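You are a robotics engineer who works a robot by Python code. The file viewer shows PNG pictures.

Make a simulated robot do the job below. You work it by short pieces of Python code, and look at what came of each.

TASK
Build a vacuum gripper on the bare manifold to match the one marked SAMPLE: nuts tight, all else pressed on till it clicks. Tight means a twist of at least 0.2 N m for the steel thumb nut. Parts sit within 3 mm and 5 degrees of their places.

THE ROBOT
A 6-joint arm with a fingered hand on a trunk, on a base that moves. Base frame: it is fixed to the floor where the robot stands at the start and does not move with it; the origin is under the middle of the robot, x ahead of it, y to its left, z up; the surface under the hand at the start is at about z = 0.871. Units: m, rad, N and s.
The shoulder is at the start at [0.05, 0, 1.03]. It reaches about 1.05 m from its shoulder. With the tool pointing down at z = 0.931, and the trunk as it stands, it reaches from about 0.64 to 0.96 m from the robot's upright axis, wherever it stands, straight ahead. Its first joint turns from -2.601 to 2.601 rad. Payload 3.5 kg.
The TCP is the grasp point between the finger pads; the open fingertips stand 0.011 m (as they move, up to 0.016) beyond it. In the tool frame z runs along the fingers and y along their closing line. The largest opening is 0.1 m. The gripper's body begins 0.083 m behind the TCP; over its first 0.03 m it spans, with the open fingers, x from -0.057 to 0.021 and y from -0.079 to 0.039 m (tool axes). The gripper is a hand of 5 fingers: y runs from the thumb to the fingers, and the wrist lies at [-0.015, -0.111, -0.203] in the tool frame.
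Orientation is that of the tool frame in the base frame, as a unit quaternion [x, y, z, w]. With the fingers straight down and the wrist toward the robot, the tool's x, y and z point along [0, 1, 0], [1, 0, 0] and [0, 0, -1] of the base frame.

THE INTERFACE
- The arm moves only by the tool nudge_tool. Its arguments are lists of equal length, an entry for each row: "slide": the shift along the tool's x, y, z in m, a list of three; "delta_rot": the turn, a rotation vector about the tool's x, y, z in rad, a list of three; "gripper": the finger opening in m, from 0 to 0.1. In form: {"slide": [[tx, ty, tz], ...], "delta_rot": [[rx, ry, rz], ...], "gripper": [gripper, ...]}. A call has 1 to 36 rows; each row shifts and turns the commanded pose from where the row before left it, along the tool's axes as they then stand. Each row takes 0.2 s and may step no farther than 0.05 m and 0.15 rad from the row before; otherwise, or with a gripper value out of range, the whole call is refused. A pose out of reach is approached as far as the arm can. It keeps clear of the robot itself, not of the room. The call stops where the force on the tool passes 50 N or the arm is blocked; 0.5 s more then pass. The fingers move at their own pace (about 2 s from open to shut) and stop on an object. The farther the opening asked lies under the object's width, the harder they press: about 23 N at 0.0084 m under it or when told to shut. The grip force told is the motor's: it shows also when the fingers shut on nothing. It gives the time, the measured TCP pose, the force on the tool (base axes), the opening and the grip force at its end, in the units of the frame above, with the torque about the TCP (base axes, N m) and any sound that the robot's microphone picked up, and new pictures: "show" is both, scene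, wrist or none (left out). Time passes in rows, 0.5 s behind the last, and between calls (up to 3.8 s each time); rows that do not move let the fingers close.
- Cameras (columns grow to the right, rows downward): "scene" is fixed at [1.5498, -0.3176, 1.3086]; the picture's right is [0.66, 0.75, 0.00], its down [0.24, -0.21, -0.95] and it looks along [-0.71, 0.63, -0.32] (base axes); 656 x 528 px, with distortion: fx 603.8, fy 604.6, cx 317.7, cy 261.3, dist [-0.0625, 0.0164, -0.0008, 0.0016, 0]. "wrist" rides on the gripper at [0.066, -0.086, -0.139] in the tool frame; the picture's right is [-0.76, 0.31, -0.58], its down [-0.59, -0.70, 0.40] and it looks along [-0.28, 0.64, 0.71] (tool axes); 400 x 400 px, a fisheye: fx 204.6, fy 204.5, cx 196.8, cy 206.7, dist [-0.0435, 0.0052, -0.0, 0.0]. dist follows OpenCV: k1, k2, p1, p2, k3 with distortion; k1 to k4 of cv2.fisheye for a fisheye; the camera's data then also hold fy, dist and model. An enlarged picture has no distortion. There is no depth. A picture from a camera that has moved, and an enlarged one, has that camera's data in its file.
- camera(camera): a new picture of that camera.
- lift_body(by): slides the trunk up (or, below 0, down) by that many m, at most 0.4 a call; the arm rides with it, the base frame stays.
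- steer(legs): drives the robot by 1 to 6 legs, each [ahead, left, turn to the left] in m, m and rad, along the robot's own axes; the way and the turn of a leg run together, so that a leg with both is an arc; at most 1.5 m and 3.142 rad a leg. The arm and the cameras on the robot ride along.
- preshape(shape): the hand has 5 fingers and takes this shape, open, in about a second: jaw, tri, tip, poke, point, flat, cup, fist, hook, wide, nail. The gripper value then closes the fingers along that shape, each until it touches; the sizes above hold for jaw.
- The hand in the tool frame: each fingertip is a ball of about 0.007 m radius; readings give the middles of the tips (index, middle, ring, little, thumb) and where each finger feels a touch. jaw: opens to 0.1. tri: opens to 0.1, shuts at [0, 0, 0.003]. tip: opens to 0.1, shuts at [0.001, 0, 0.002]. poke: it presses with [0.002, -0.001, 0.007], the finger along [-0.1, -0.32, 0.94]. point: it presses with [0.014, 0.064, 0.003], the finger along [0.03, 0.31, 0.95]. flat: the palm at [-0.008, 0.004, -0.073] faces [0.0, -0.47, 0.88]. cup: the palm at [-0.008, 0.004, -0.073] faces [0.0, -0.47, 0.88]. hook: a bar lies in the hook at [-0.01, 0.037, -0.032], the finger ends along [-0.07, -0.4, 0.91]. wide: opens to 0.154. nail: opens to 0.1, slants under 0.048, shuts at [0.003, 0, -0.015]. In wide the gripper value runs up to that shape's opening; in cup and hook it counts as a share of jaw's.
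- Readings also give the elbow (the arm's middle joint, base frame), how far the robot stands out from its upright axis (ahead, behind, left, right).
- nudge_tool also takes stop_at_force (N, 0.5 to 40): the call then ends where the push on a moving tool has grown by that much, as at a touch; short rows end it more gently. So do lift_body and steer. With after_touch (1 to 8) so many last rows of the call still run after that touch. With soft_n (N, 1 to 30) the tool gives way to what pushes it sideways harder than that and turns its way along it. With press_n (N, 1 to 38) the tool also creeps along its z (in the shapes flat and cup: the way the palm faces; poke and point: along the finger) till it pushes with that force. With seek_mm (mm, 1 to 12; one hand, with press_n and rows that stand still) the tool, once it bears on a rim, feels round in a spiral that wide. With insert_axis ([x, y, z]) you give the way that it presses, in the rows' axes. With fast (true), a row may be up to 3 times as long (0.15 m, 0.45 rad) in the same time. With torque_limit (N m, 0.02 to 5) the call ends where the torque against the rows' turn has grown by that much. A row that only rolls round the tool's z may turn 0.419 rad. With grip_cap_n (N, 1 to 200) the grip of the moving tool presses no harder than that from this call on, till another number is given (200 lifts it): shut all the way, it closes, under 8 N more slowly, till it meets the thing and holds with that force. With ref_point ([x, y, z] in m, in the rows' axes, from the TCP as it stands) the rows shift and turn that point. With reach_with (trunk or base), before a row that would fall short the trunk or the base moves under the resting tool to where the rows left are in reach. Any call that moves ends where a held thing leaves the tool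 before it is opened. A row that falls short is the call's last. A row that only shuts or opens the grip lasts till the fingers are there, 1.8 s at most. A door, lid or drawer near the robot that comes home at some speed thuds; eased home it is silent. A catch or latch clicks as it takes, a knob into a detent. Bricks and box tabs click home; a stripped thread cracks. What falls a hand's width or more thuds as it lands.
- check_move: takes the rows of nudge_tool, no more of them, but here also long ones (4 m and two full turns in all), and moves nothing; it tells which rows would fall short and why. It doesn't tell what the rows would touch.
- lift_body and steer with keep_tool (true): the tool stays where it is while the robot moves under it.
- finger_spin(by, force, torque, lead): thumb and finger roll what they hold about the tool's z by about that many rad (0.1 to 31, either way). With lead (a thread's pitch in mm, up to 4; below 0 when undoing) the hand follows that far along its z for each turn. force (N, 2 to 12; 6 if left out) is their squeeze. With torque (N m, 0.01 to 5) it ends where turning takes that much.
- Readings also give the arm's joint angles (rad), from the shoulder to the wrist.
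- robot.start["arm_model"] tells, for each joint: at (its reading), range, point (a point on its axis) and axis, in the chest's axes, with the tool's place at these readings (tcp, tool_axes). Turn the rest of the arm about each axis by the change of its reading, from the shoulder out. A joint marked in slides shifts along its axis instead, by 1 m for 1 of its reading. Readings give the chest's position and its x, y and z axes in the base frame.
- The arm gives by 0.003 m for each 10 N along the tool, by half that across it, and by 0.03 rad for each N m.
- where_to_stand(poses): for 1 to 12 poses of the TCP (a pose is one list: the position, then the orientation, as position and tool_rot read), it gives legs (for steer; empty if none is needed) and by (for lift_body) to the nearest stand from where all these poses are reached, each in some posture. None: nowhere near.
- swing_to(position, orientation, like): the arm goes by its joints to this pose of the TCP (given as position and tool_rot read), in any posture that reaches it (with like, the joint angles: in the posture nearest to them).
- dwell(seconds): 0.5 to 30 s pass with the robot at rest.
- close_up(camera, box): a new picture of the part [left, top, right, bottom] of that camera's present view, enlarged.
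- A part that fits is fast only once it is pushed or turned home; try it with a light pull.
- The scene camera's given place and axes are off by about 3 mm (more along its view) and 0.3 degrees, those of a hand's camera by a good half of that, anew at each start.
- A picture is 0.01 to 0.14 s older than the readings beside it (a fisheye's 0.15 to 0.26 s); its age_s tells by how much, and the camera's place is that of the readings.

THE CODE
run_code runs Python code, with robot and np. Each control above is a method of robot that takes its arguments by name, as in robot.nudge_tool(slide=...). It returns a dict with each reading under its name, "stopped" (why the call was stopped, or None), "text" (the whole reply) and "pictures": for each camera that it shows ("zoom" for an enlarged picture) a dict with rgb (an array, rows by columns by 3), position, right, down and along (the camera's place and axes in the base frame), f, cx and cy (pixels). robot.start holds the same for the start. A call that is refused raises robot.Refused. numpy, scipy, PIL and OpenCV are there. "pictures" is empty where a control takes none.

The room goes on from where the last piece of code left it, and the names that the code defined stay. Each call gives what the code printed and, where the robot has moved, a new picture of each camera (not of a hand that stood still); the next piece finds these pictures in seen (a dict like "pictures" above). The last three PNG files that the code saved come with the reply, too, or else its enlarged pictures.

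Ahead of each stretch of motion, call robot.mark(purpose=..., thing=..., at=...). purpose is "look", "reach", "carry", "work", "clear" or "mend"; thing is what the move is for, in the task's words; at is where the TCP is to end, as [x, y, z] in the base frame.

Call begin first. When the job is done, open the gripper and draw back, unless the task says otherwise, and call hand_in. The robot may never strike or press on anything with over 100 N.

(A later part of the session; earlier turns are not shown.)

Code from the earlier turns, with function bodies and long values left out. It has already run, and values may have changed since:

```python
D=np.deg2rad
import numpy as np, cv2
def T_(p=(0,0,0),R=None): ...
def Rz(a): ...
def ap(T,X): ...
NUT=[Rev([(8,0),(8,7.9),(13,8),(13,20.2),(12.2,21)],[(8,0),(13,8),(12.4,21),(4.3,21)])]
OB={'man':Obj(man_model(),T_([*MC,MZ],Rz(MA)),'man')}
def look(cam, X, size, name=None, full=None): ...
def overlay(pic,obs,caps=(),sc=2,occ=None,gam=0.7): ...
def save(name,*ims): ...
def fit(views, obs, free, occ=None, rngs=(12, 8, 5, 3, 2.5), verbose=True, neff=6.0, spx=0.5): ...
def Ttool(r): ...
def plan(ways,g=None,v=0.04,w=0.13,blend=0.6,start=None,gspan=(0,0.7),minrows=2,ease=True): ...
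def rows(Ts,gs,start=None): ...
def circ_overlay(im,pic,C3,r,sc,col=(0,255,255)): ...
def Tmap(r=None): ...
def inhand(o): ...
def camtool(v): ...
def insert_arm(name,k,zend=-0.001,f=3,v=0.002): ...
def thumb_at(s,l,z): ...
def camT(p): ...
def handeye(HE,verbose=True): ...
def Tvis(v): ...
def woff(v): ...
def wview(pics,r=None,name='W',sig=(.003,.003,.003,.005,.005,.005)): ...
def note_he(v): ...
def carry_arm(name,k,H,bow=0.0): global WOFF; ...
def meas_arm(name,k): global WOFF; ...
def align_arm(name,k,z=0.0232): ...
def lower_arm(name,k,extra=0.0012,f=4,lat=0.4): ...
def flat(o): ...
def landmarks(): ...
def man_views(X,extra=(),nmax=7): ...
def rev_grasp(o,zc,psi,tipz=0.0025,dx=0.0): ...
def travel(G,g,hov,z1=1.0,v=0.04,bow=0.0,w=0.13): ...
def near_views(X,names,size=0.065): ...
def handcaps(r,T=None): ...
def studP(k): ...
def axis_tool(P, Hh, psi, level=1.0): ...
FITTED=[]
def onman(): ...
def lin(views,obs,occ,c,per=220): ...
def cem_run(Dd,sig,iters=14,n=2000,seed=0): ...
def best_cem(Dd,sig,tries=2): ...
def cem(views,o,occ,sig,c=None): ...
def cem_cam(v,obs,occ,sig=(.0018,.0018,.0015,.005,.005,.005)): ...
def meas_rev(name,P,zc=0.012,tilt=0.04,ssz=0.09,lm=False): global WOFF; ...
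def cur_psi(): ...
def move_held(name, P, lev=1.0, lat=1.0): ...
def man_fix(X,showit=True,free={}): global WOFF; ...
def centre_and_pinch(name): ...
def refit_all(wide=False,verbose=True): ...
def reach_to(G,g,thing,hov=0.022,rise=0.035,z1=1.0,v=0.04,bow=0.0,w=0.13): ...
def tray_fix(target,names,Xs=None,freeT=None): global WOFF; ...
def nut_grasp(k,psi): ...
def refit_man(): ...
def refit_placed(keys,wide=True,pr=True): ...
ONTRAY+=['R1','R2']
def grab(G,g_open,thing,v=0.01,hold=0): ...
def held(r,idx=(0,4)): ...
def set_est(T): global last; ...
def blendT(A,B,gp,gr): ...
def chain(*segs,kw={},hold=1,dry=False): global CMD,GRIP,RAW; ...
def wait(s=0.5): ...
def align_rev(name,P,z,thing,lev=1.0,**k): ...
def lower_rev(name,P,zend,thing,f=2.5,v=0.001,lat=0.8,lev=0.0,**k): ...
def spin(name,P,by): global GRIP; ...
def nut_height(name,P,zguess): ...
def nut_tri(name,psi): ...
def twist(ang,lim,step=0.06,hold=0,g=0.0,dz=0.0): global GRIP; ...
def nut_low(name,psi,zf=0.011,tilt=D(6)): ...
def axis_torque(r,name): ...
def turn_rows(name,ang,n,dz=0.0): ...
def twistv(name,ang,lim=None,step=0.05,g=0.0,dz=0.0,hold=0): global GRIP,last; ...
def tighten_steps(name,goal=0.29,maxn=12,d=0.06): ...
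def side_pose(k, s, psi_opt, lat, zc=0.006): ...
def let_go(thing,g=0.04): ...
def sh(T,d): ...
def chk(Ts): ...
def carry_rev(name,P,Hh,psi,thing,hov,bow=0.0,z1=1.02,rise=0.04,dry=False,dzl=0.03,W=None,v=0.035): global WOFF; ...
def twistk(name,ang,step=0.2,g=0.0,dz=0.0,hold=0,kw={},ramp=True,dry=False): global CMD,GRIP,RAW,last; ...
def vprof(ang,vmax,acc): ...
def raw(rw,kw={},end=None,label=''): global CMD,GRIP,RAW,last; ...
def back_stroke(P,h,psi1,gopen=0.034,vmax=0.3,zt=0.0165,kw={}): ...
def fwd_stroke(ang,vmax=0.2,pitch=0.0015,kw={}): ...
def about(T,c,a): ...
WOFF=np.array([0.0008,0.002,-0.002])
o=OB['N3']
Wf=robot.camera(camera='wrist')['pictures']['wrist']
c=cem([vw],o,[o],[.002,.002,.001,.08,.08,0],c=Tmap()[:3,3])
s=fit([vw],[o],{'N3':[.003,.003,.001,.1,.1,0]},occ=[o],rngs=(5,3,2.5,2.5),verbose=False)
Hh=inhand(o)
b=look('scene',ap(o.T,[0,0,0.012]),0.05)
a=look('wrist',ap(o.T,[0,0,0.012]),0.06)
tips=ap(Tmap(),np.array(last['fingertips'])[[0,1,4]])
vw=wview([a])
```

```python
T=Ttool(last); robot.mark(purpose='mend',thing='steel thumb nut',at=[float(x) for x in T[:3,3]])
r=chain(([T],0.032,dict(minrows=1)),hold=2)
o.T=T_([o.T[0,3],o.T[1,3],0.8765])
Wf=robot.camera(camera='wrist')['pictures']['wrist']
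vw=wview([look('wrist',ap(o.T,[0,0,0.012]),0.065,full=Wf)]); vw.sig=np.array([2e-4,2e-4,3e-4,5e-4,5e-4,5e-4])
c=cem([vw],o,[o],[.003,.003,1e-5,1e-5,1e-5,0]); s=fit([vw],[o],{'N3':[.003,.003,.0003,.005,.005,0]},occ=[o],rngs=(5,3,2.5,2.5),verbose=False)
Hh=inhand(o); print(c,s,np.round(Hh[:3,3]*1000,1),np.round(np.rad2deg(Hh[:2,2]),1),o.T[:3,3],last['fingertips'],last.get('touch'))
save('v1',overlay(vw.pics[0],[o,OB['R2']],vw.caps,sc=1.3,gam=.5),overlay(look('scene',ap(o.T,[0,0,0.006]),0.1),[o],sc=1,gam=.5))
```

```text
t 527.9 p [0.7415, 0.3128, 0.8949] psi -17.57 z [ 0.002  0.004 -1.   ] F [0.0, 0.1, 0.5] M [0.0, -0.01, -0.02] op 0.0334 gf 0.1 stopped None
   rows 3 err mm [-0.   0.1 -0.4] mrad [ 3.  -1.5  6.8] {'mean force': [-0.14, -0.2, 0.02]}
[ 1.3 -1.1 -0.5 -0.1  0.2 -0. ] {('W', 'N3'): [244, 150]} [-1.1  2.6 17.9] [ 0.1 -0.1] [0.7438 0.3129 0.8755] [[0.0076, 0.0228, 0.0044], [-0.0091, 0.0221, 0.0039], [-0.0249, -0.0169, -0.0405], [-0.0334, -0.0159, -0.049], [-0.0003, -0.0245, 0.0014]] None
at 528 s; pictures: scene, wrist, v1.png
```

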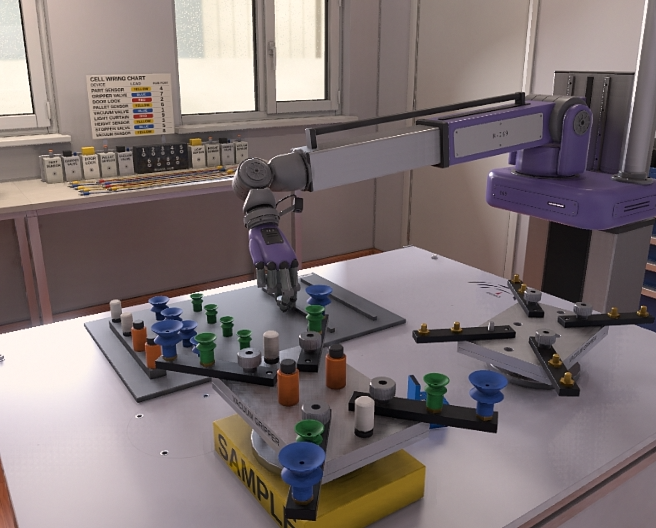

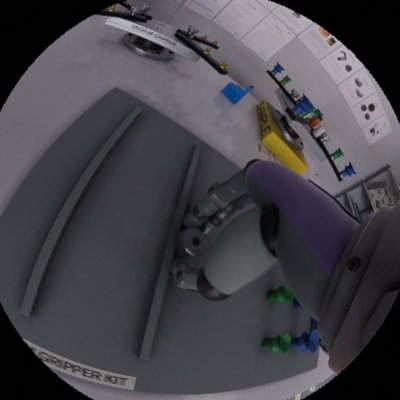

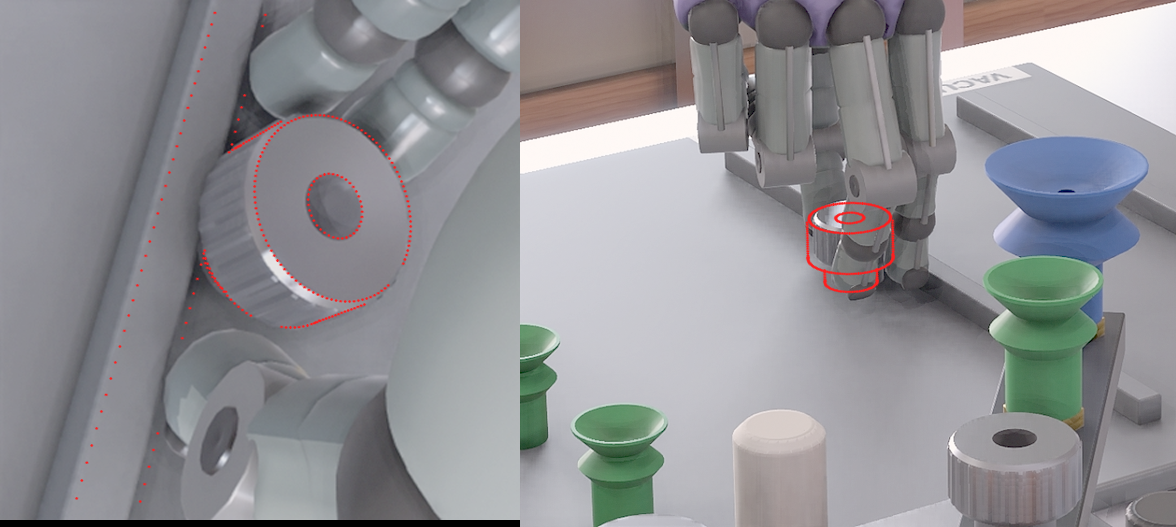

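```python
T=Ttool(last); G=T@T_([-0.0008,0.0020,0.0016]); robot.mark(purpose='mend',thing='steel thumb nut',at=[float(x) for x in G[:3,3]])
r=chain(([G],0.032,dict(minrows=2)),([G],0.0,dict(minrows=1)),hold=2); print(held(r,(0,1,4)),r['fingertips'])
Wf=robot.camera(camera='wrist')['pictures']['wrist']
vw=wview([look('wrist',ap(o.T,[0,0,0.012]),0.065,full=Wf)]); vw.sig=np.array([2e-4,2e-4,3e-4,5e-4,5e-4,5e-4])
c=cem([vw],o,[o],[.002,.002,.0005,.04,.04,0],c=Tmap()[:3,3]); s=fit([vw],[o],{'N3':[.003,.003,.001,.1,.1,0]},occ=[o],rngs=(5,3,2.5,2.5),verbose=False)
Hh=inhand(o); print(c,s,np.round(Hh[:3,3]*1000,1),np.round(np.rad2deg(Hh[:2,2]),1))
save('v1',overlay(vw.pics[0],[o,OB['R2']],vw.caps,sc=1.3,gam=.5),overlay(look('scene',ap(o.T,[0,0,0.006]),0.1),[OB[k] for k in ONTRAY],sc=1,gam=.5))
```

```text
t 529.4 p [0.744, 0.3121, 0.8934] psi -17.82 z [ 0.0044  0.0007 -1.    ] F [0.7, -1.3, 0.6] M [0.01, -0.01, -0.03] op 0.0217 gf 22.7 stopped None
   rows 5 err mm [ 0.8  0.7 -0.2] mrad [-1.  -3.5  0.7] {'mean force': [0.83, -0.76, 0.62], 'touch': [[0.0102, 0.011, 0.0051], [-0.0048, 0.0095, 0.0037], None, None, [0.0003, -0.0138, 0.0032]]}
True [[0.0091, 0.014, 0.004], [-0.0089, 0.0149, 0.0037], [-0.0238, -0.0162, -0.0406], [-0.0334, -0.0159, -0.049], [-0.0003, -0.0214, 0.002]]
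[  0.2  -0.6  -2.3 -14.1   8.4   0. ] {('W', 'N3'): [175, 139]} [-1.3  0.9 18.8] [0.7 0.2]
at 529 s; pictures: scene, wrist, v1.png
```

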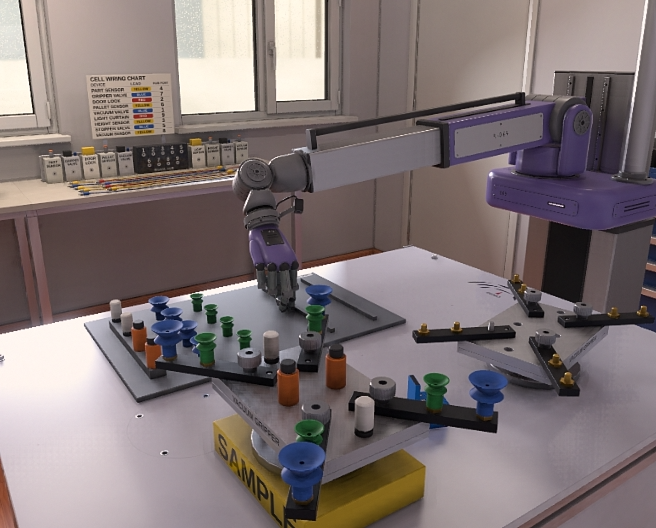

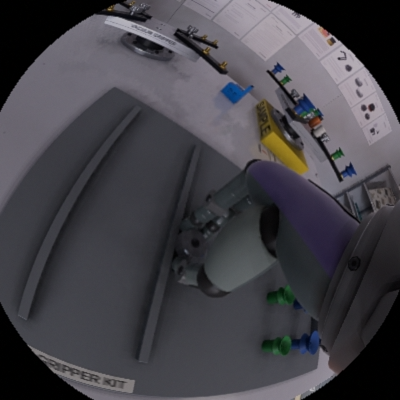

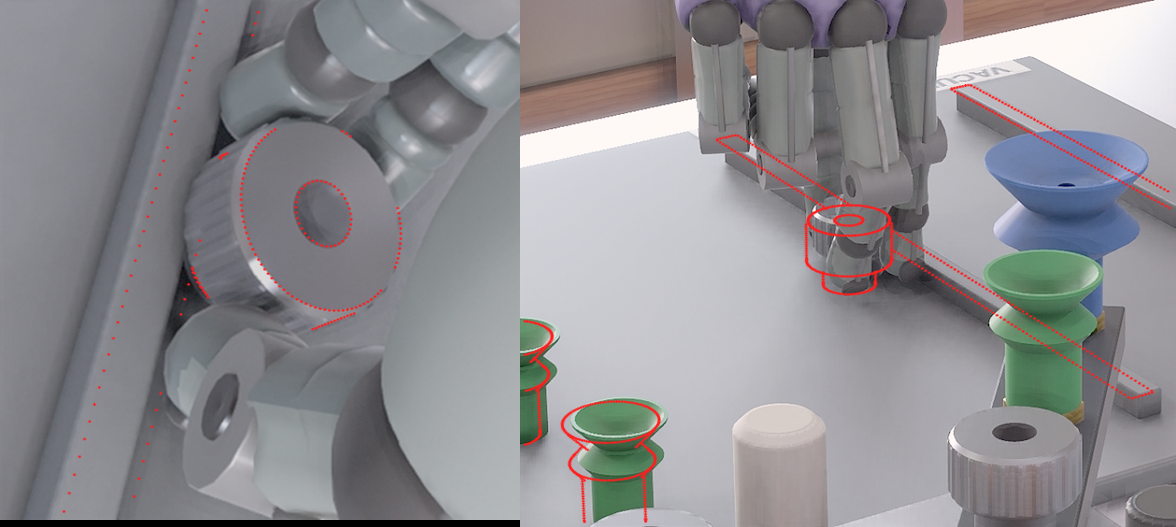

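```python
H3=T_([-0.0006,0.0007,0.0175],np.diag([1.,-1,-1])); P=studP('NR')
carry_rev('N3',P,H3,D(38),'steel thumb nut',0.029,z1=1.0,dzl=0.02,W=np.array([0.0033,0.002,-0.0022]))
print(held(last,(0,1,4)),last['fingertips'])
vw,vs=meas_rev('N3',studP('NR'),lm=True)
```

```text
t 533.6 p [1.1225, 0.3907, 0.9775] psi 38.05 z [ 0.0018 -0.0009 -1.    ] F [-0.2, -0.2, -1.9] M [0.0, 0.01, -0.01] op 0.0149 gf 15.7 stopped None
   rows 19 err mm [ 0.9 -0.  -1.2] mrad [-0.9 -1.8  0.8] {'mean force': [-0.11, 0.07, -0.53], 'touch': [[0.0065, 0.0096, 0.0044], [-0.0067, 0.0102, 0.004], None, None, [0.0, -0.0127, 0.0027]]}
True [[0.0091, 0.014, 0.004], [-0.0095, 0.013, 0.0043], [-0.0232, -0.0188, -0.055], [-0.0328, -0.017, -0.0631], [-0.0005, -0.0175, 0.003]]
cam [-0.6 -0.2  0.5 -2.5  9.8  0.4] cem [ -2.   -0.3   2.1 -22.7  31.1   0. ] inliers {'W': '92/181', 'S': '168/191'} landmarks 1002/1580 WOFF [ 3.7  2.4 -2.3] strain [-0.   0.   0.1]
offset mm [-1.69 -0.2  30.19] tilt deg [1.49 0.99] in hand [ 0.5 -1.7 15.6] [-0.2  1.8]
at 534 s; pictures: scene, wrist, v1.png, v2.png
```

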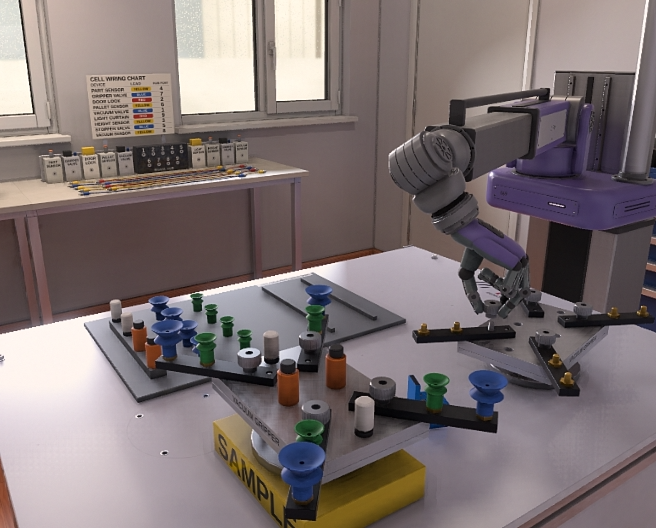

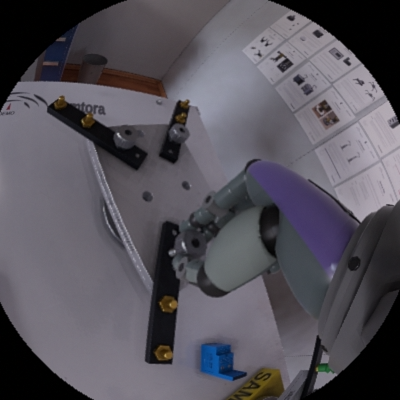

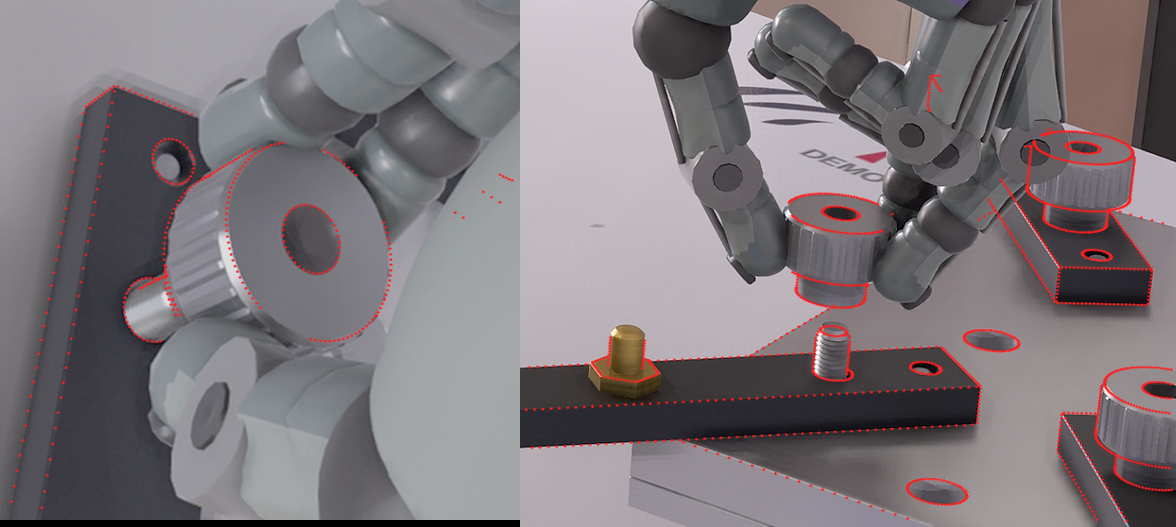

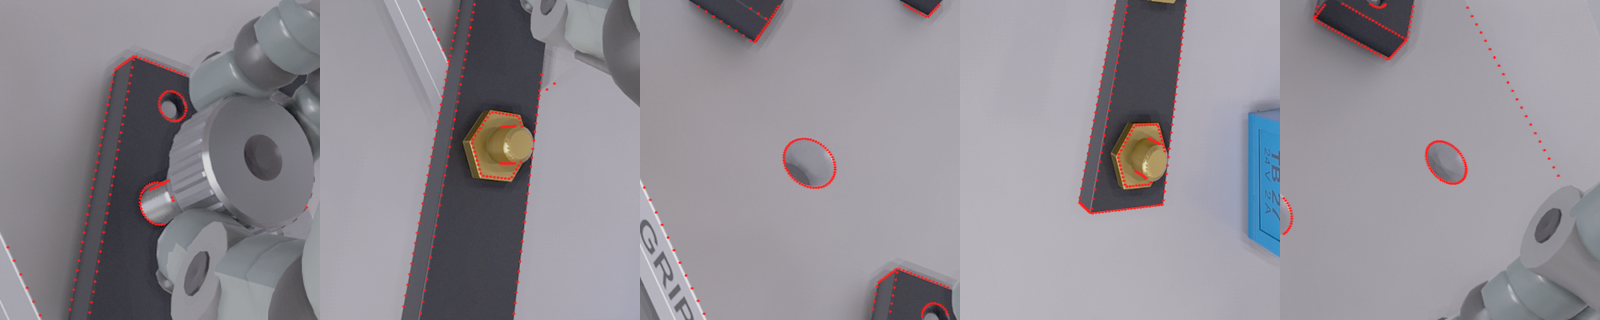

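```python
vw,vs=align_rev('N3',studP('NR'),0.0235,'steel thumb nut',lev=0.85)
e=OB['N3'].T[:3,3]-studP('NR')
if np.hypot(*e[:2])<0.0012:
    vw,vs=lower_rev('N3',studP('NR'),0.0135,'steel thumb nut',lat=0.7,v=0.0012)
```

```text
t 534.6 p [1.1227, 0.3907, 0.9712] psi 38.05 z [ 0.0196  0.0083 -0.9998] F [0.1, 0.9, 0.2] M [0.0, 0.01, 0.0] op 0.0149 gf 15.6 stopped None
   rows 5 err mm [-0.7  0.  -0.2] mrad [-6.2  3.   0.6] {'mean force': [0.17, 0.07, -0.75], 'touch': [[0.0072, 0.0094, 0.0037], [-0.0067, 0.0101, 0.0036], None, None, [0.0, -0.0124, 0.0036]]}
cam [ 0.2  0.5  0.2 -1.8  0.6  0.8] cem [ -0.1   0.1   0.6 -13.3   3.7   0. ] inliers {'W': '74/172', 'S': '182/194'} landmarks 1398/2157 WOFF [ 3.3  1.9 -2.3] strain [-0.   0.1  0.2]
offset mm [-0.42 -0.55 24.07] tilt deg [-0.15  0.53] in hand [ 0.3 -1.5 15. ] [0.3 1.6]
t 537.4 p [1.1239, 0.3903, 0.9633] psi 38.05 z [ 0.0196  0.0083 -0.9998] F [-0.9, 0.4, -1.1] M [-0.01, 0.01, 0.03] op 0.017 gf 19.6 stopped stopped in row 11: the force on the tool changed by as much as was asked; the commanded pose now lies on the row's line, as far along as the tool got
   rows 11 err mm [ 0.4 -0.8  2.5] mrad [-4.7  2.2  0.4] {'touch': [[0.007, 0.0105, 0.0024], [-0.0077, 0.0096, 0.0028], None, None, [-0.001, -0.0123, 0.0021]]}
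t 537.9 p [1.1238, 0.3901, 0.9632] psi 38.05 z [ 0.0196  0.0083 -0.9998] F [-1.2, 0.8, -1.0] M [0.0, 0.02, 0.01] op 0.0178 gf 15.8 stopped None
cam [ 0.4 -1.2  1.  -0.4  1.5  2.4] cem [  0.1  -0.1   0.  -30.2  -1.3  -0. ] inliers {'W': '90/174', 'S': '172/199'} landmarks 1353/2092 WOFF [ 2.8  2.9 -3.2] strain [0.2 0.2 0.5]
offset mm [ 0.21 -0.08 15.21] tilt deg [0.42 1.11] in hand [-0.  -1.2 14.9] [0.4 2.4]
at 538 s; pictures: scene, wrist, v1.png
```

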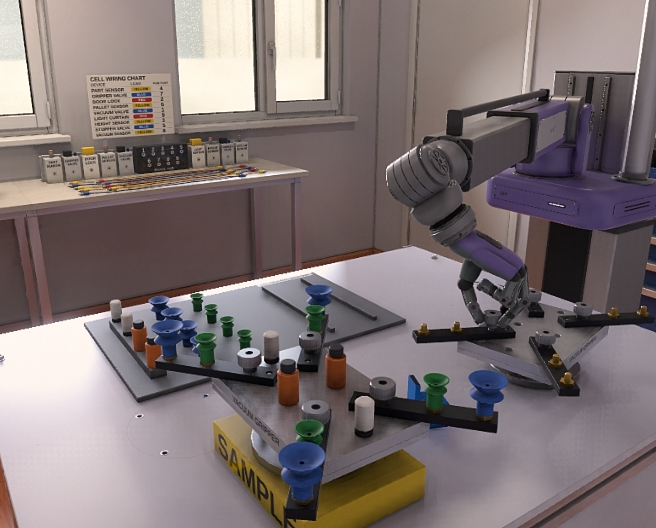

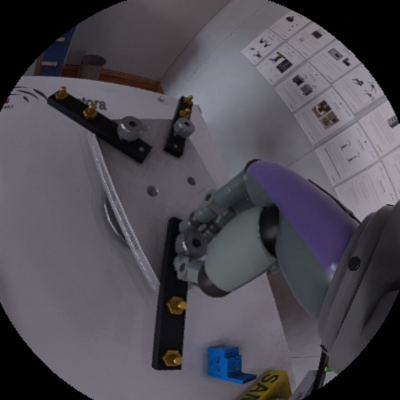

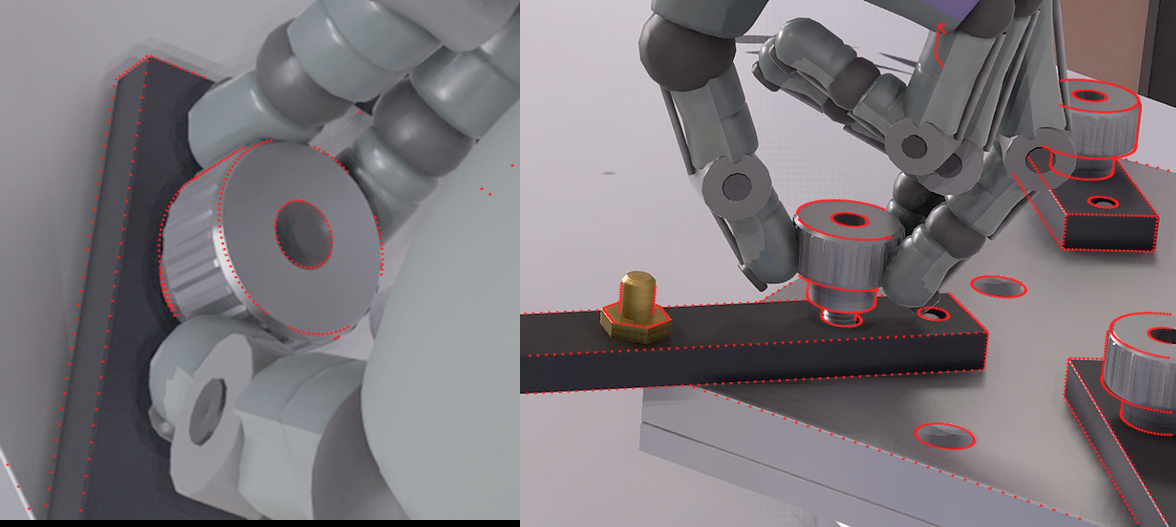

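```python
P=studP('NR'); OB['N3'].T=T_(P+[0,0,0.0152]); WOFF[:2]=[0.0029,0.0027]
robot.mark(purpose='work',thing='steel thumb nut',at=[float(x) for x in Ttool(last)[:3,3]])
r=twistk('N3',D(220),step=0.145,dz=0.0007,kw=dict(grip_cap_n=10,stop_at_force=9))
z=nut_height('N3',P,P[2]+0.0144); refit_placed(['NR'])
```

```text
t 544.0 psi -182.0 err [ 0.8  0.7 -0.6] F [0.1, -2.5, -0.1] Mz 0.01 op 0.018 gf 8.0 thumb [ 0.     -0.0189  0.003 ] idx [0.0092 0.0147 0.0046] mid [-0.009   0.0139  0.0029]  []
nut offset [ 0.14  0.28 14.35] [[207, 179]]
NR pin,stud,n2 offsets [[-0.76, 0.11], [-0.76, 0.01], [-0.76, -0.39]] yaw -0.23 [[451, 430]]
at 544 s; pictures: scene, wrist, v1.png
```

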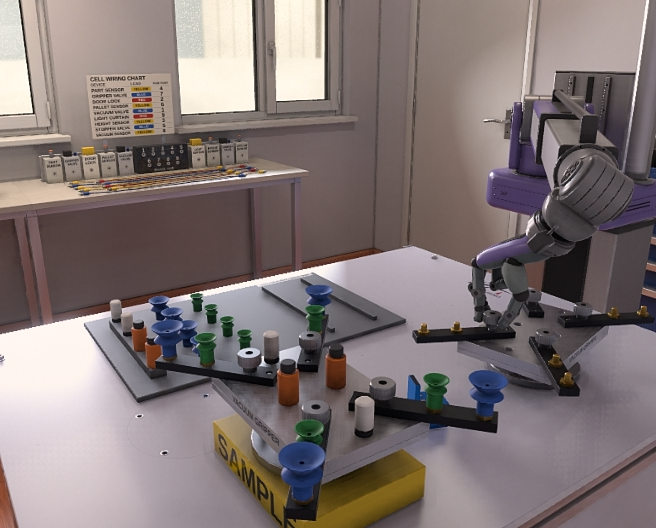

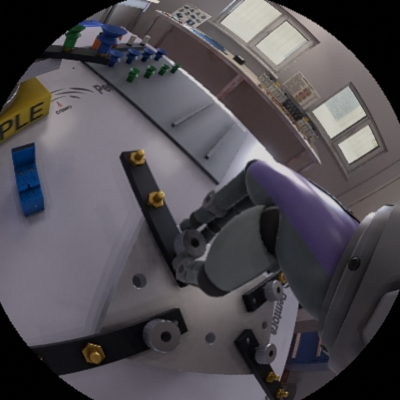

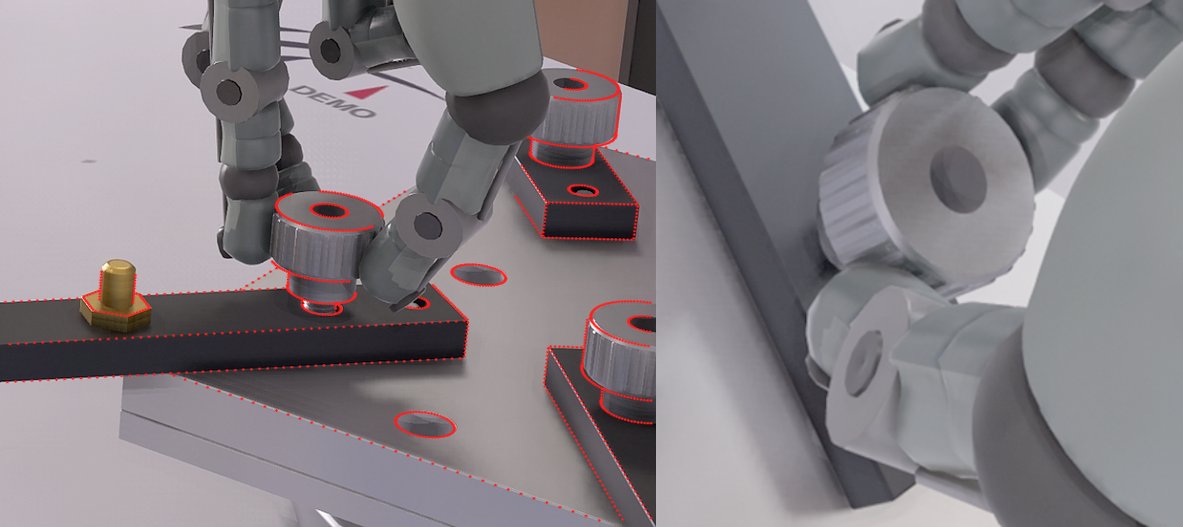

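```python
WOFF=np.array([0.0031,0.0026,-0.0025]); h=0.01435
for i in range(5):
    r=back_stroke(P,h,D(40),kw=dict(stop_at_force=6))
    if r['stopped']: break
    r=fwd_stroke(D(222),pitch=0.00125,kw=dict(stop_at_force=10,torque_limit=0.1))
    h-=0.00074
    z=nut_height('N3',P,P[2]+h)
    if r['stopped'] or abs(z+0.01-h)>0.0007: break
print(h); refit_placed(['NR'])
```

```text
back t 549.0 n 16 psi 39.9 err [-0.3  1.4 -0. ] F [-0.5, -1.6, 0.4] Mz -0.01 op 0.0333 gf 0.1 thumb [ -0.1 -25.1   2.5] idx [ 9.1 23.9  3.3] mid [-8.1 23.7  3.2]  []
fwd t 554.2 n 22 psi -182.2 err [-0.2  0.8  0.5] F [-0.3, -4.6, -0.5] Mz 0.0 op 0.0163 gf 9.9 thumb [  0.5 -19.1   2.3] idx [ 8.3 14.   3. ] mid [-8.5 13.7  4. ]  []
nut offset [-0.    0.4  13.58] [[189, 171]]
back t 559.5 n 16 psi 40.0 err [0.  1.5 0. ] F [-0.6, 0.5, 0.0] Mz 0.02 op 0.0325 gf 0.1 thumb [  0.3 -24.8   2.8] idx [ 8.4 24.4  4.4] mid [-7.9 24.   3.9]  []
fwd t 564.9 n 22 psi -182.1 err [0.1 0.9 1.1] F [0.4, -3.1, -0.7] Mz 0.02 op 0.0174 gf 9.4 thumb [ -0.7 -19.3   2.7] idx [10.3 15.5  4.3] mid [-9.5 16.4  3. ]  []
nut offset [-0.01  0.49 12.79] [[222, 190]]
back t 569.6 n 16 psi 40.0 err [0.1 1.4 1.4] F [-0.2, 0.4, -0.4] Mz 0.02 op 0.0348 gf 0.0 thumb [  0.1 -24.4   3. ] idx [ 9.1 24.5  3.7] mid [-8.1 24.2  4.1]  []
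fwd t 575.0 n 22 psi -182.0 err [0.1 0.5 1.4] F [-0.1, -0.2, 0.3] Mz 0.04 op 0.0203 gf 8.8 thumb [  0.  -17.9   3.1] idx [ 8.6 14.8  2.9] mid [-8.4 15.   2.5]  []
nut offset [-0.07  0.3  12.22] [[189, 170]]
back t 579.6 n 16 psi 40.0 err [2.3 0.3 1.3] F [-0.1, 0.0, 0.3] Mz 0.02 op 0.0354 gf 0.0 thumb [  0.4 -25.4   2.9] idx [ 8.9 23.8  3.6] mid [-8.9 24.5  3.6]  []
fwd t 585.2 n 22 psi -182.0 err [-0.9  0.5  1.3] F [-0.1, 1.6, 0.0] Mz 0.0 op 0.02 gf 10.1 thumb [ -0.9 -18.3   1.1] idx [ 9.  14.5  3.6] mid [-9.  14.8  4.1]  []
nut offset [-0.05  0.29 11.47] [[192, 176]]
back t 589.8 n 16 psi 40.0 err [-0.2 -0.2  0.6] F [0.4, -0.6, 0.4] Mz -0.01 op 0.0345 gf 0.0 thumb [ -0.5 -25.1   2.9] idx [ 9.4 24.4  3.9] mid [-8.9 24.6  4.5]  []
fwd t 595.5 n 22 psi -182.0 err [0.9 0.2 1.9] F [1.8, 2.7, 0.0] Mz 0.03 op 0.0198 gf 10.1 thumb [ -0.8 -18.    2.7] idx [ 8.6 15.2  2.8] mid [-8.2 15.5  4.3]  []
nut offset [ 0.01  0.18 10.78] [[198, 177]]
0.010650000000000003
NR pin,stud,n2 offsets [[-0.78, 0.05], [-0.78, -0.05], [-0.79, -0.48]] yaw -0.25 [[446, 414]]
at 595 s; pictures: scene, wrist, v1.png
```

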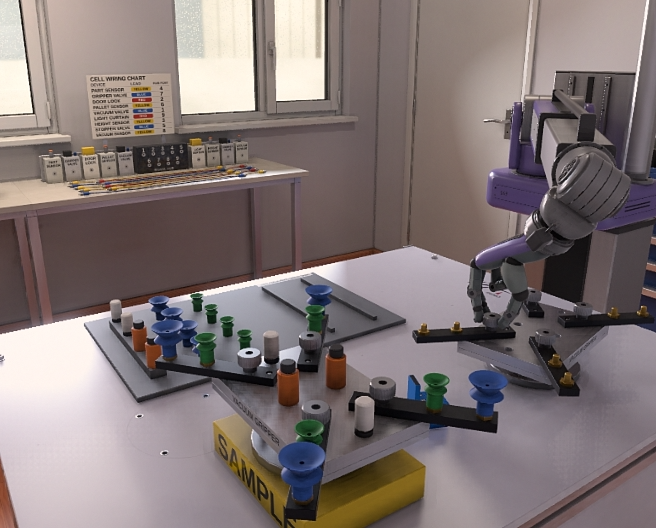

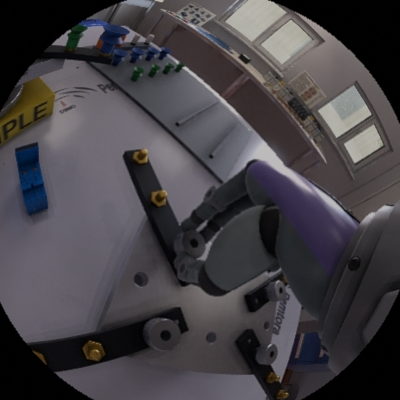

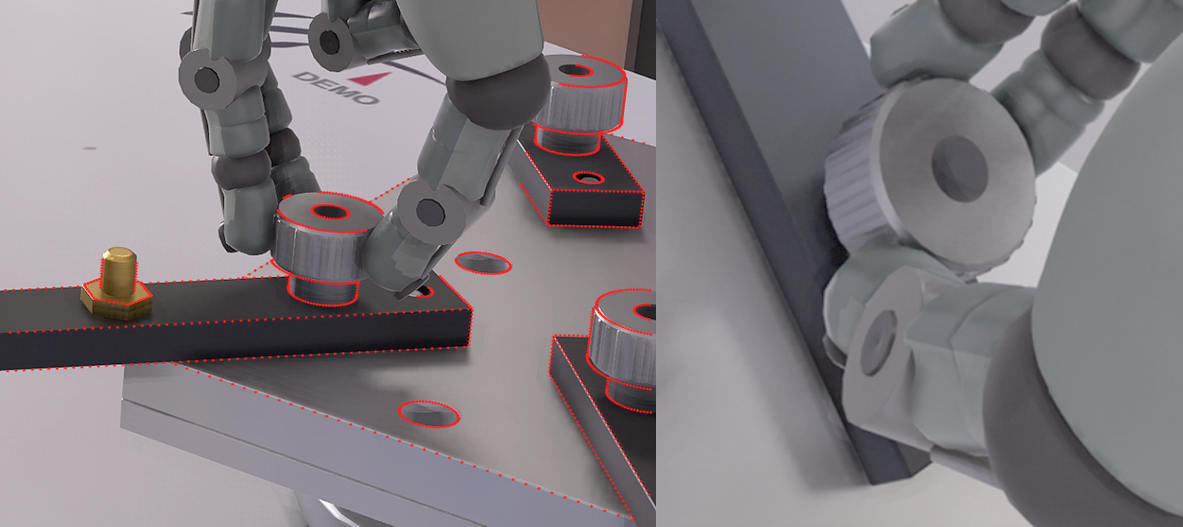

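```python
WOFF=np.array([0.0031,0.0026,-0.0021])
r=back_stroke(P,0.0107,D(42),kw=dict(stop_at_force=6))
if not r['stopped']:
    r=fwd_stroke(D(226),vmax=0.16,pitch=0.00125,kw=dict(stop_at_force=10,torque_limit=0.08))
z=nut_height('N3',P,P[2]+0.0101); refit_placed(['NR'])
```

```text
back t 600.3 n 16 psi 42.0 err [-1.1  0.2  2.4] F [-0.2, 0.5, -0.3] Mz 0.03 op 0.0325 gf 0.0 thumb [  0.  -25.8   2.6] idx [ 8.9 23.9  4.4] mid [-8.4 25.9  3.4]  []
fwd t 606.9 n 27 psi -183.4 err [-0.3 -0.5  1.9] F [0.1, -0.2, 0.3] Mz 0.13 op 0.0155 gf 10.4 thumb [ -2.2 -18.    3.1] idx [ 8.8 14.   4.2] mid [-8.7 15.6  4. ] stopped in row 27: the torque grew by the amount asked; the commanded pose is no []
nut offset [-0.22  0.52  9.94] [[191, 166]]
NR pin,stud,n2 offsets [[-0.74, 0.21], [-0.74, 0.06], [-0.75, -0.58]] yaw -0.37 [[451, 409]]
at 607 s; pictures: scene, wrist, v1.png
```

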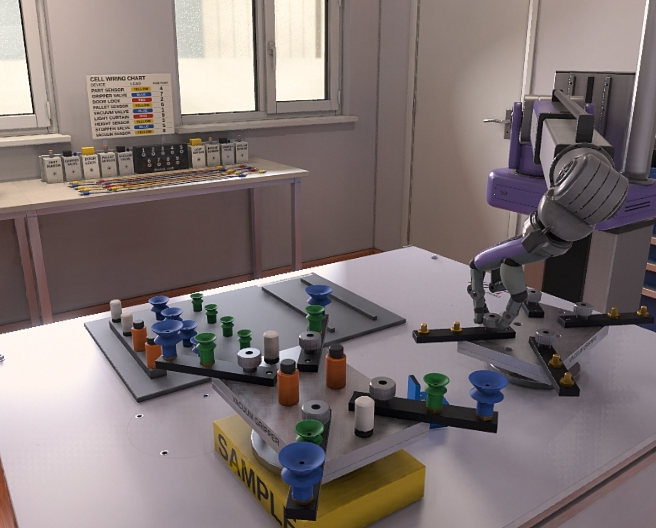

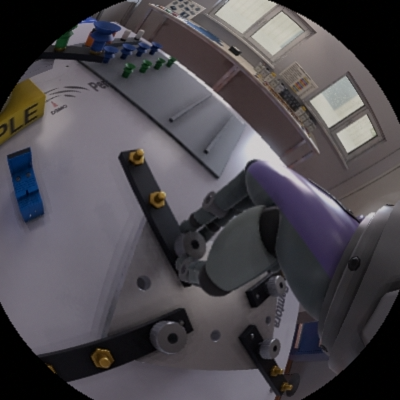

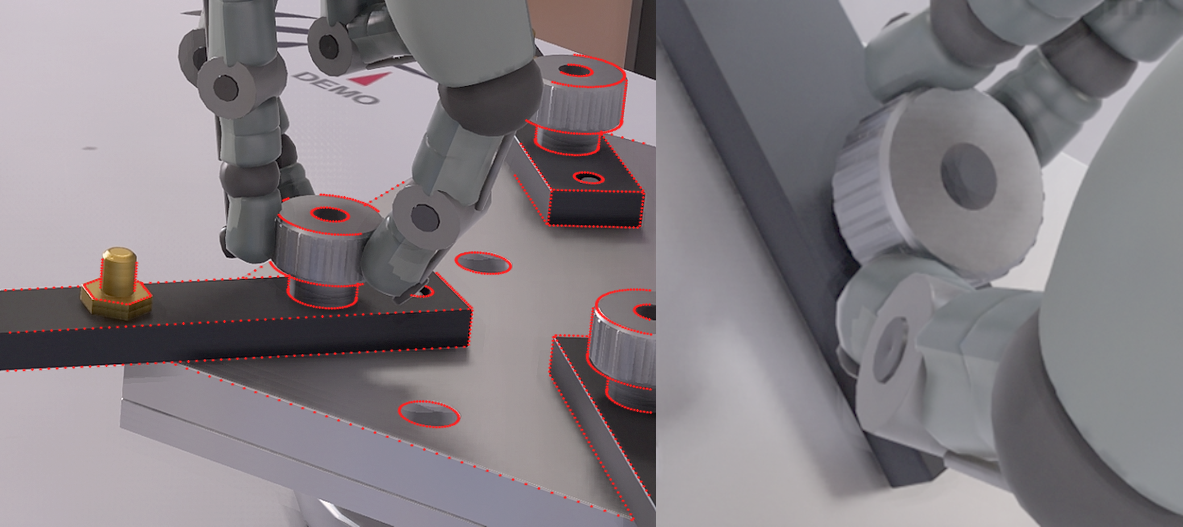

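```python
OB['N3'].T=T_(P+[0,0,0.0100]); FITTED.append('N3') if 'N3' not in FITTED else None
WOFF=np.array([0.0031,0.0024,-0.0006]); G=nut_low('N3',D(-14),zf=0.0117); T=Ttool(last)
robot.mark(purpose='work',thing='steel thumb nut',at=[float(x) for x in G[:3,3]])
rw=dict(slide=[[0.,0.,0.]],delta_rot=[[0.,0.,0.]],gripper=[0.034]); Tn=T.copy()
for a in [0.15]+[0.3]*7+[0.22]:
    rw['slide'].append([0.,0.,0.]); rw['delta_rot'].append([0.,0.,-a]); rw['gripper'].append(0.034); Tn=Tn@T_(R=Rz(-a))
Ts,gs=plan([G],0.034,v=0.003,w=0.12,start=Tn,ease=False,minrows=5); Ts+=[Ts[-1]]*2; r2=rows(Ts,[0.034]*len(Ts),start=Tn)
for k in rw: rw[k]+=r2[k]
r=raw(rw,dict(stop_at_force=6),label='back'); print(r['position'])
vw=man_fix(ap(OB['N3'].T,[0,0,0.012])); print('nut in hand',np.round(inhand(OB['N3'])[:3,3]*1000,1), np.round(ap(inhand(OB['N3']),[0,0,0.0117])*1000,1))
```

```text
back t 611.6 n 17 psi -14.1 err [-0.4  1.4 -0.9] F [0.7, 0.3, -0.9] Mz 0.03 op 0.0347 gf 0.1 thumb [  0.4 -24.8   2.8] idx [ 9.2 24.1  4. ] mid [-9.2 24.3  4.3]  []
[1.1217, 0.3921, 0.9538]
cam [-0.6 -0.9  1.6  6.2  4.   0.6] landmarks 1561/2576 WOFF [ 3.8  3.3 -2.2]
nut in hand [-1.6 -0.9 12.3] [-1.6  0.4  0.7]
at 612 s; pictures: scene, wrist, v1.png
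```

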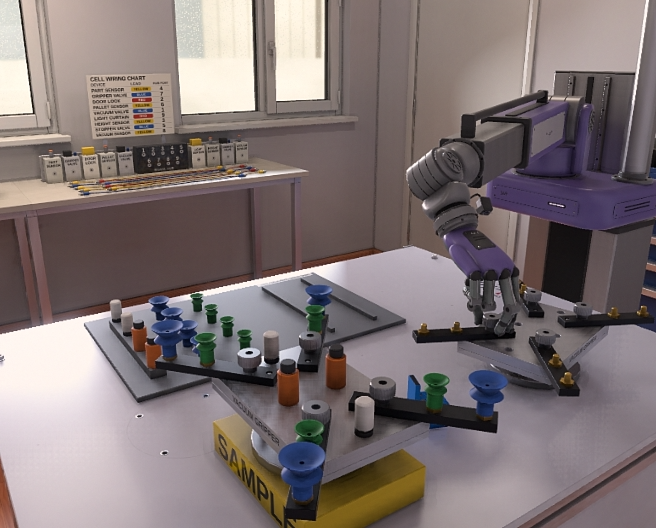

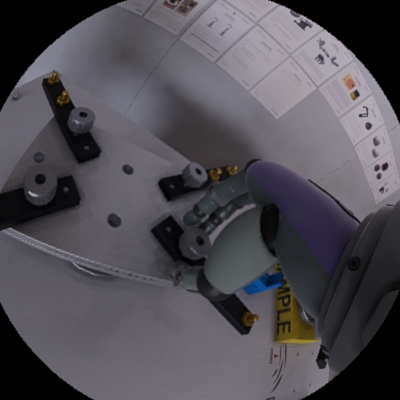

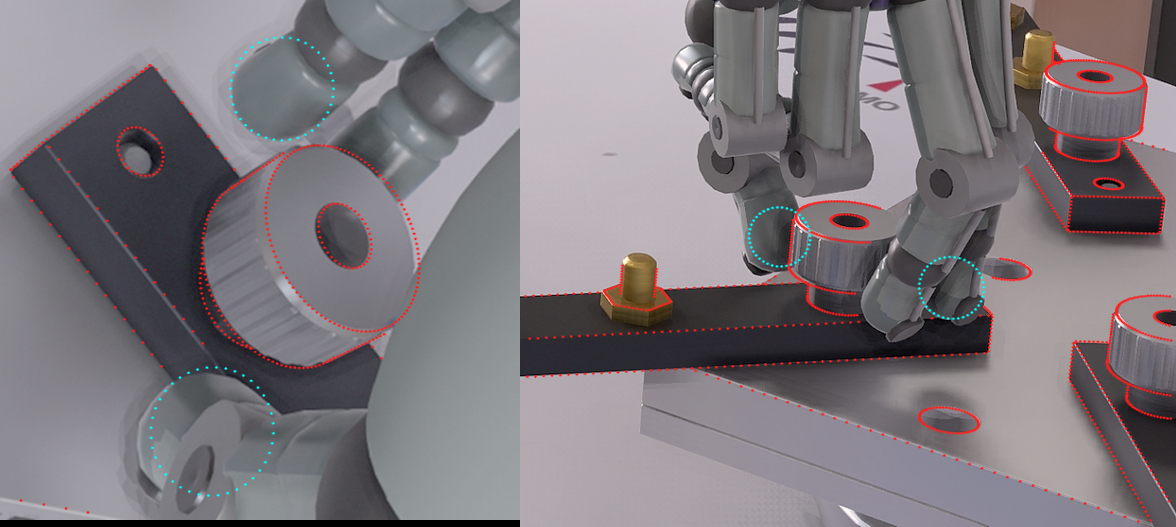

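```python
G=nut_low('N3',D(-14),zf=0.0122)
robot.mark(purpose='work',thing='steel thumb nut',at=[float(x) for x in G[:3,3]])
r=chain(([G],0.034,dict(minrows=2)),([G],0.0,dict(minrows=1)),hold=0,kw=dict(grip_cap_n=200))
print(r['fingertips'],r.get('touch'))
if np.linalg.norm(r['ft_force'])<7 and held(r,(0,1,4)):
    r=twistv('N3',D(12),lim=0.18,step=0.06)
    r=tighten_steps('N3',goal=0.28,maxn=8)
r=robot.dwell(seconds=0.5); print(r['moment'],r['ft_force'],r['fingertips'][4],r.get('touch'))
save('v1',overlay(look('scene',ap(OB['N3'].T,[0,0,0.006]),0.05),[],sc=1,gam=.5),cv2.resize(overlay(look('wrist',ap(OB['N3'].T,[0,0,0.012]),0.065),[],sc=1,gam=.5),(527,527)))
```

```text
t 613.5 p [1.1216, 0.3895, 0.9564] psi -13.73 z [ 0.1004 -0.0277 -0.9946] F [-1.3, -0.4, -0.8] M [0.01, 0.04, -0.01] op 0.0201 gf 16.3 stopped None
   rows 3 err mm [ 0.1 -0.3 -0.3] mrad [-2.9  1.1  4.4] {'touch': [[0.0076, 0.0117, 0.0026], [-0.0054, 0.012, 0.0033], None, None, [0.0013, -0.0117, 0.0025]]}
[[0.009, 0.0173, 0.0037], [-0.0089, 0.0149, 0.0036], [-0.0243, -0.0171, -0.0438], [-0.0323, -0.0169, -0.053], [0.0001, -0.0174, 0.0028]] [[0.0076, 0.0117, 0.0026], [-0.0054, 0.012, 0.0033], None, None, [0.0013, -0.0117, 0.0025]]
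t 614.8 psi -25.9 F [-0.9, 2.1, 0.3] Mz 0.05 op 0.0162 gf 23.3 thumb [-0.0013 -0.0153  0.0019] idx z 0.0037 mid z 0.0036  []
t 615.4 psi -29.4 F [-1.0, 2.2, -0.8] Mz 0.11 op 0.016 gf 23.5 thumb [-0.0013 -0.0153  0.0019] idx z 0.0026 mid z 0.0036  []
t 616.1 psi -32.8 F [-1.3, 2.3, -0.5] Mz 0.14 op 0.0159 gf 23.3 thumb [-0.0013 -0.0153  0.0019] idx z 0.0026 mid z 0.004  []
t 616.9 psi -36.2 F [-1.8, 2.2, -0.1] Mz 0.15 op 0.0159 gf 23.2 thumb [-0.001  -0.0157  0.0024] idx z 0.0026 mid z 0.004  []
t 617.5 psi -39.7 F [-0.9, -0.4, 0.6] Mz 0.22 op 0.0155 gf 23.3 thumb [-0.0008 -0.0174  0.0034] idx z 0.0028 mid z 0.0045  []
t 618.0 psi -43.1 F [-2.8, -0.3, 0.1] Mz 0.18 op 0.0155 gf 23.5 thumb [-0.0004 -0.0167  0.0033] idx z 0.003 mid z 0.0045  []
t 618.5 psi -46.6 F [-0.3, 1.2, 1.0] Mz 0.23 op 0.0155 gf 23.0 thumb [-0.0004 -0.0167  0.0033] idx z 0.0031 mid z 0.0045  []
t 619.1 psi -50.0 F [-0.8, 1.9, -0.6] Mz 0.26 op 0.0155 gf 22.4 thumb [-0.0008 -0.018   0.0032] idx z 0.0031 mid z 0.0042  []
t 619.8 psi -53.4 F [-5.3, 1.2, 0.3] Mz 0.21 op 0.0154 gf 23.4 thumb [ 0.0007 -0.0164  0.0032] idx z 0.0028 mid z 0.0028  []
[0.05, 0.03, 0.13] [-5.6, 1.2, 0.4] [0.0006, -0.0174, 0.0035] [[0.0073, 0.0127, 0.0027], [-0.0062, 0.0101, 0.0033], None, None, [0.0015, -0.0123, 0.0033]]
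at 620 s; pictures: scene, wrist, v1.png
```

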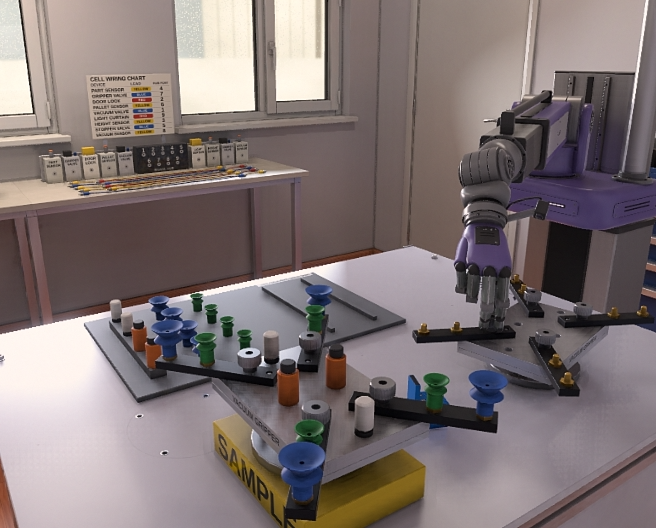

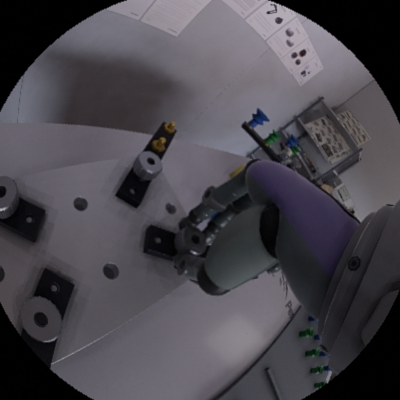

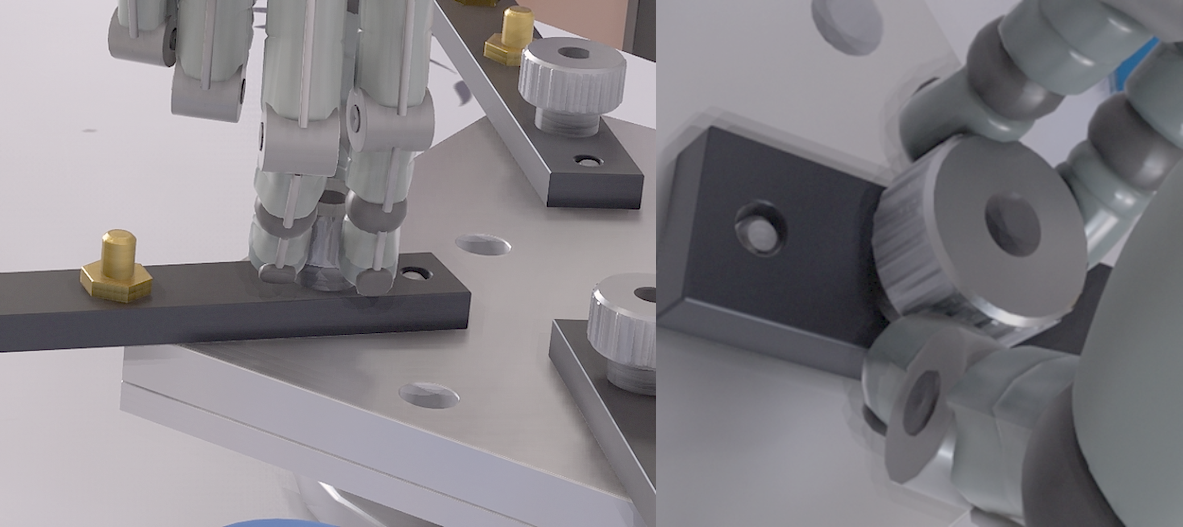

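```python
WOFF=np.array([0.0036,0.0028,-0.0022]); G=nut_low('N3',D(-22),zf=0.0120); T=Ttool(last)
robot.mark(purpose='work',thing='steel thumb nut',at=[float(x) for x in G[:3,3]])
r=chain(([T],0.031,dict(minrows=1)),([G],0.031,dict(v=0.004,w=0.14)),hold=1,kw=dict(stop_at_force=8))
r=chain(([G],0.0,dict(minrows=1)),hold=1); print(r['fingertips'],r.get('touch'))
if np.linalg.norm(r['ft_force'])<7 and held(r,(0,1,4)):
    r=tighten_steps('N3',goal=0.28,maxn=7)
r=robot.dwell(seconds=0.5); print(r['moment'],r['ft_force'],r['fingertips'][4],r.get('touch'))
save('v1',overlay(look('scene',ap(OB['N3'].T,[0,0,0.006]),0.05),[],sc=1,gam=.5),cv2.resize(overlay(look('wrist',ap(OB['N3'].T,[0,0,0.012]),0.065),[],sc=1,gam=.5),(527,527)))
```

```text
t 623.7 p [1.1215, 0.3906, 0.9571] psi -22.04 z [ 0.0927 -0.0411 -0.9948] F [-0.4, 0.7, -1.0] M [0.01, 0.01, -0.01] op 0.033 gf 0.1 stopped None
   rows 8 err mm [-0.2  0.2  0.5] mrad [-1.9  4.2 -1. ] {}
t 624.8 p [1.1213, 0.3907, 0.9571] psi -22.04 z [ 0.0944 -0.04   -0.9947] F [-0.5, -0.6, 0.1] M [-0.01, 0.03, 0.0] op 0.0204 gf 19.7 stopped None
   rows 2 err mm [-0.4  0.3  0.5] mrad [-0.7  2.5 -0.9] {'touch': [[0.006, 0.0127, 0.0027], [-0.0071, 0.0127, 0.0029], None, None, [0.0007, -0.013, 0.0019]]}
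[[0.0082, 0.0171, 0.0043], [-0.0098, 0.0172, 0.0025], [-0.0242, -0.0165, -0.0417], [-0.0329, -0.0158, -0.0503], [-0.0004, -0.0171, 0.0037]] [[0.006, 0.0127, 0.0027], [-0.0071, 0.0127, 0.0029], None, None, [0.0007, -0.013, 0.0019]]
t 625.5 psi -25.4 F [1.4, 3.3, 0.1] Mz 0.13 op 0.0165 gf 22.4 thumb [-0.0019 -0.0161  0.0029] idx z 0.0035 mid z 0.0025  []
t 626.4 psi -28.9 F [1.2, 3.5, -0.6] Mz 0.16 op 0.016 gf 22.5 thumb [-0.0019 -0.0161  0.0029] idx z 0.0043 mid z 0.0025  []
t 627.0 psi -32.3 F [-1.3, 2.9, -0.2] Mz 0.17 op 0.0159 gf 22.9 thumb [-0.0019 -0.0161  0.0029] idx z 0.0041 mid z 0.0031  []
t 627.5 psi -35.8 F [-1.7, 0.8, 1.1] Mz 0.14 op 0.0156 gf 22.9 thumb [-0.0019 -0.0161  0.0029] idx z 0.0041 mid z 0.0031  []
t 628.1 psi -39.2 F [-0.7, 1.8, 0.8] Mz 0.11 op 0.0156 gf 22.9 thumb [ 0.0006 -0.0157  0.0017] idx z 0.004 mid z 0.0033  []
t 628.7 psi -42.6 F [-0.4, 2.0, 0.2] Mz 0.19 op 0.0156 gf 23.4 thumb [ 0.001  -0.0155  0.0018] idx z 0.004 mid z 0.0028  []
t 629.2 psi -46.1 F [1.3, 2.3, 0.4] Mz 0.2 op 0.0156 gf 22.4 thumb [-0.0005 -0.0161  0.0018] idx z 0.004 mid z 0.0028  []
[0.02, 0.04, 0.23] [0.3, 2.4, 0.4] [-0.0005, -0.0161, 0.0018] [[0.0092, 0.0121, 0.0028], [-0.0072, 0.0116, 0.0026], None, None, [0.0001, -0.0109, 0.0028]]
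at 630 s; pictures: scene, wrist, v1.png
```

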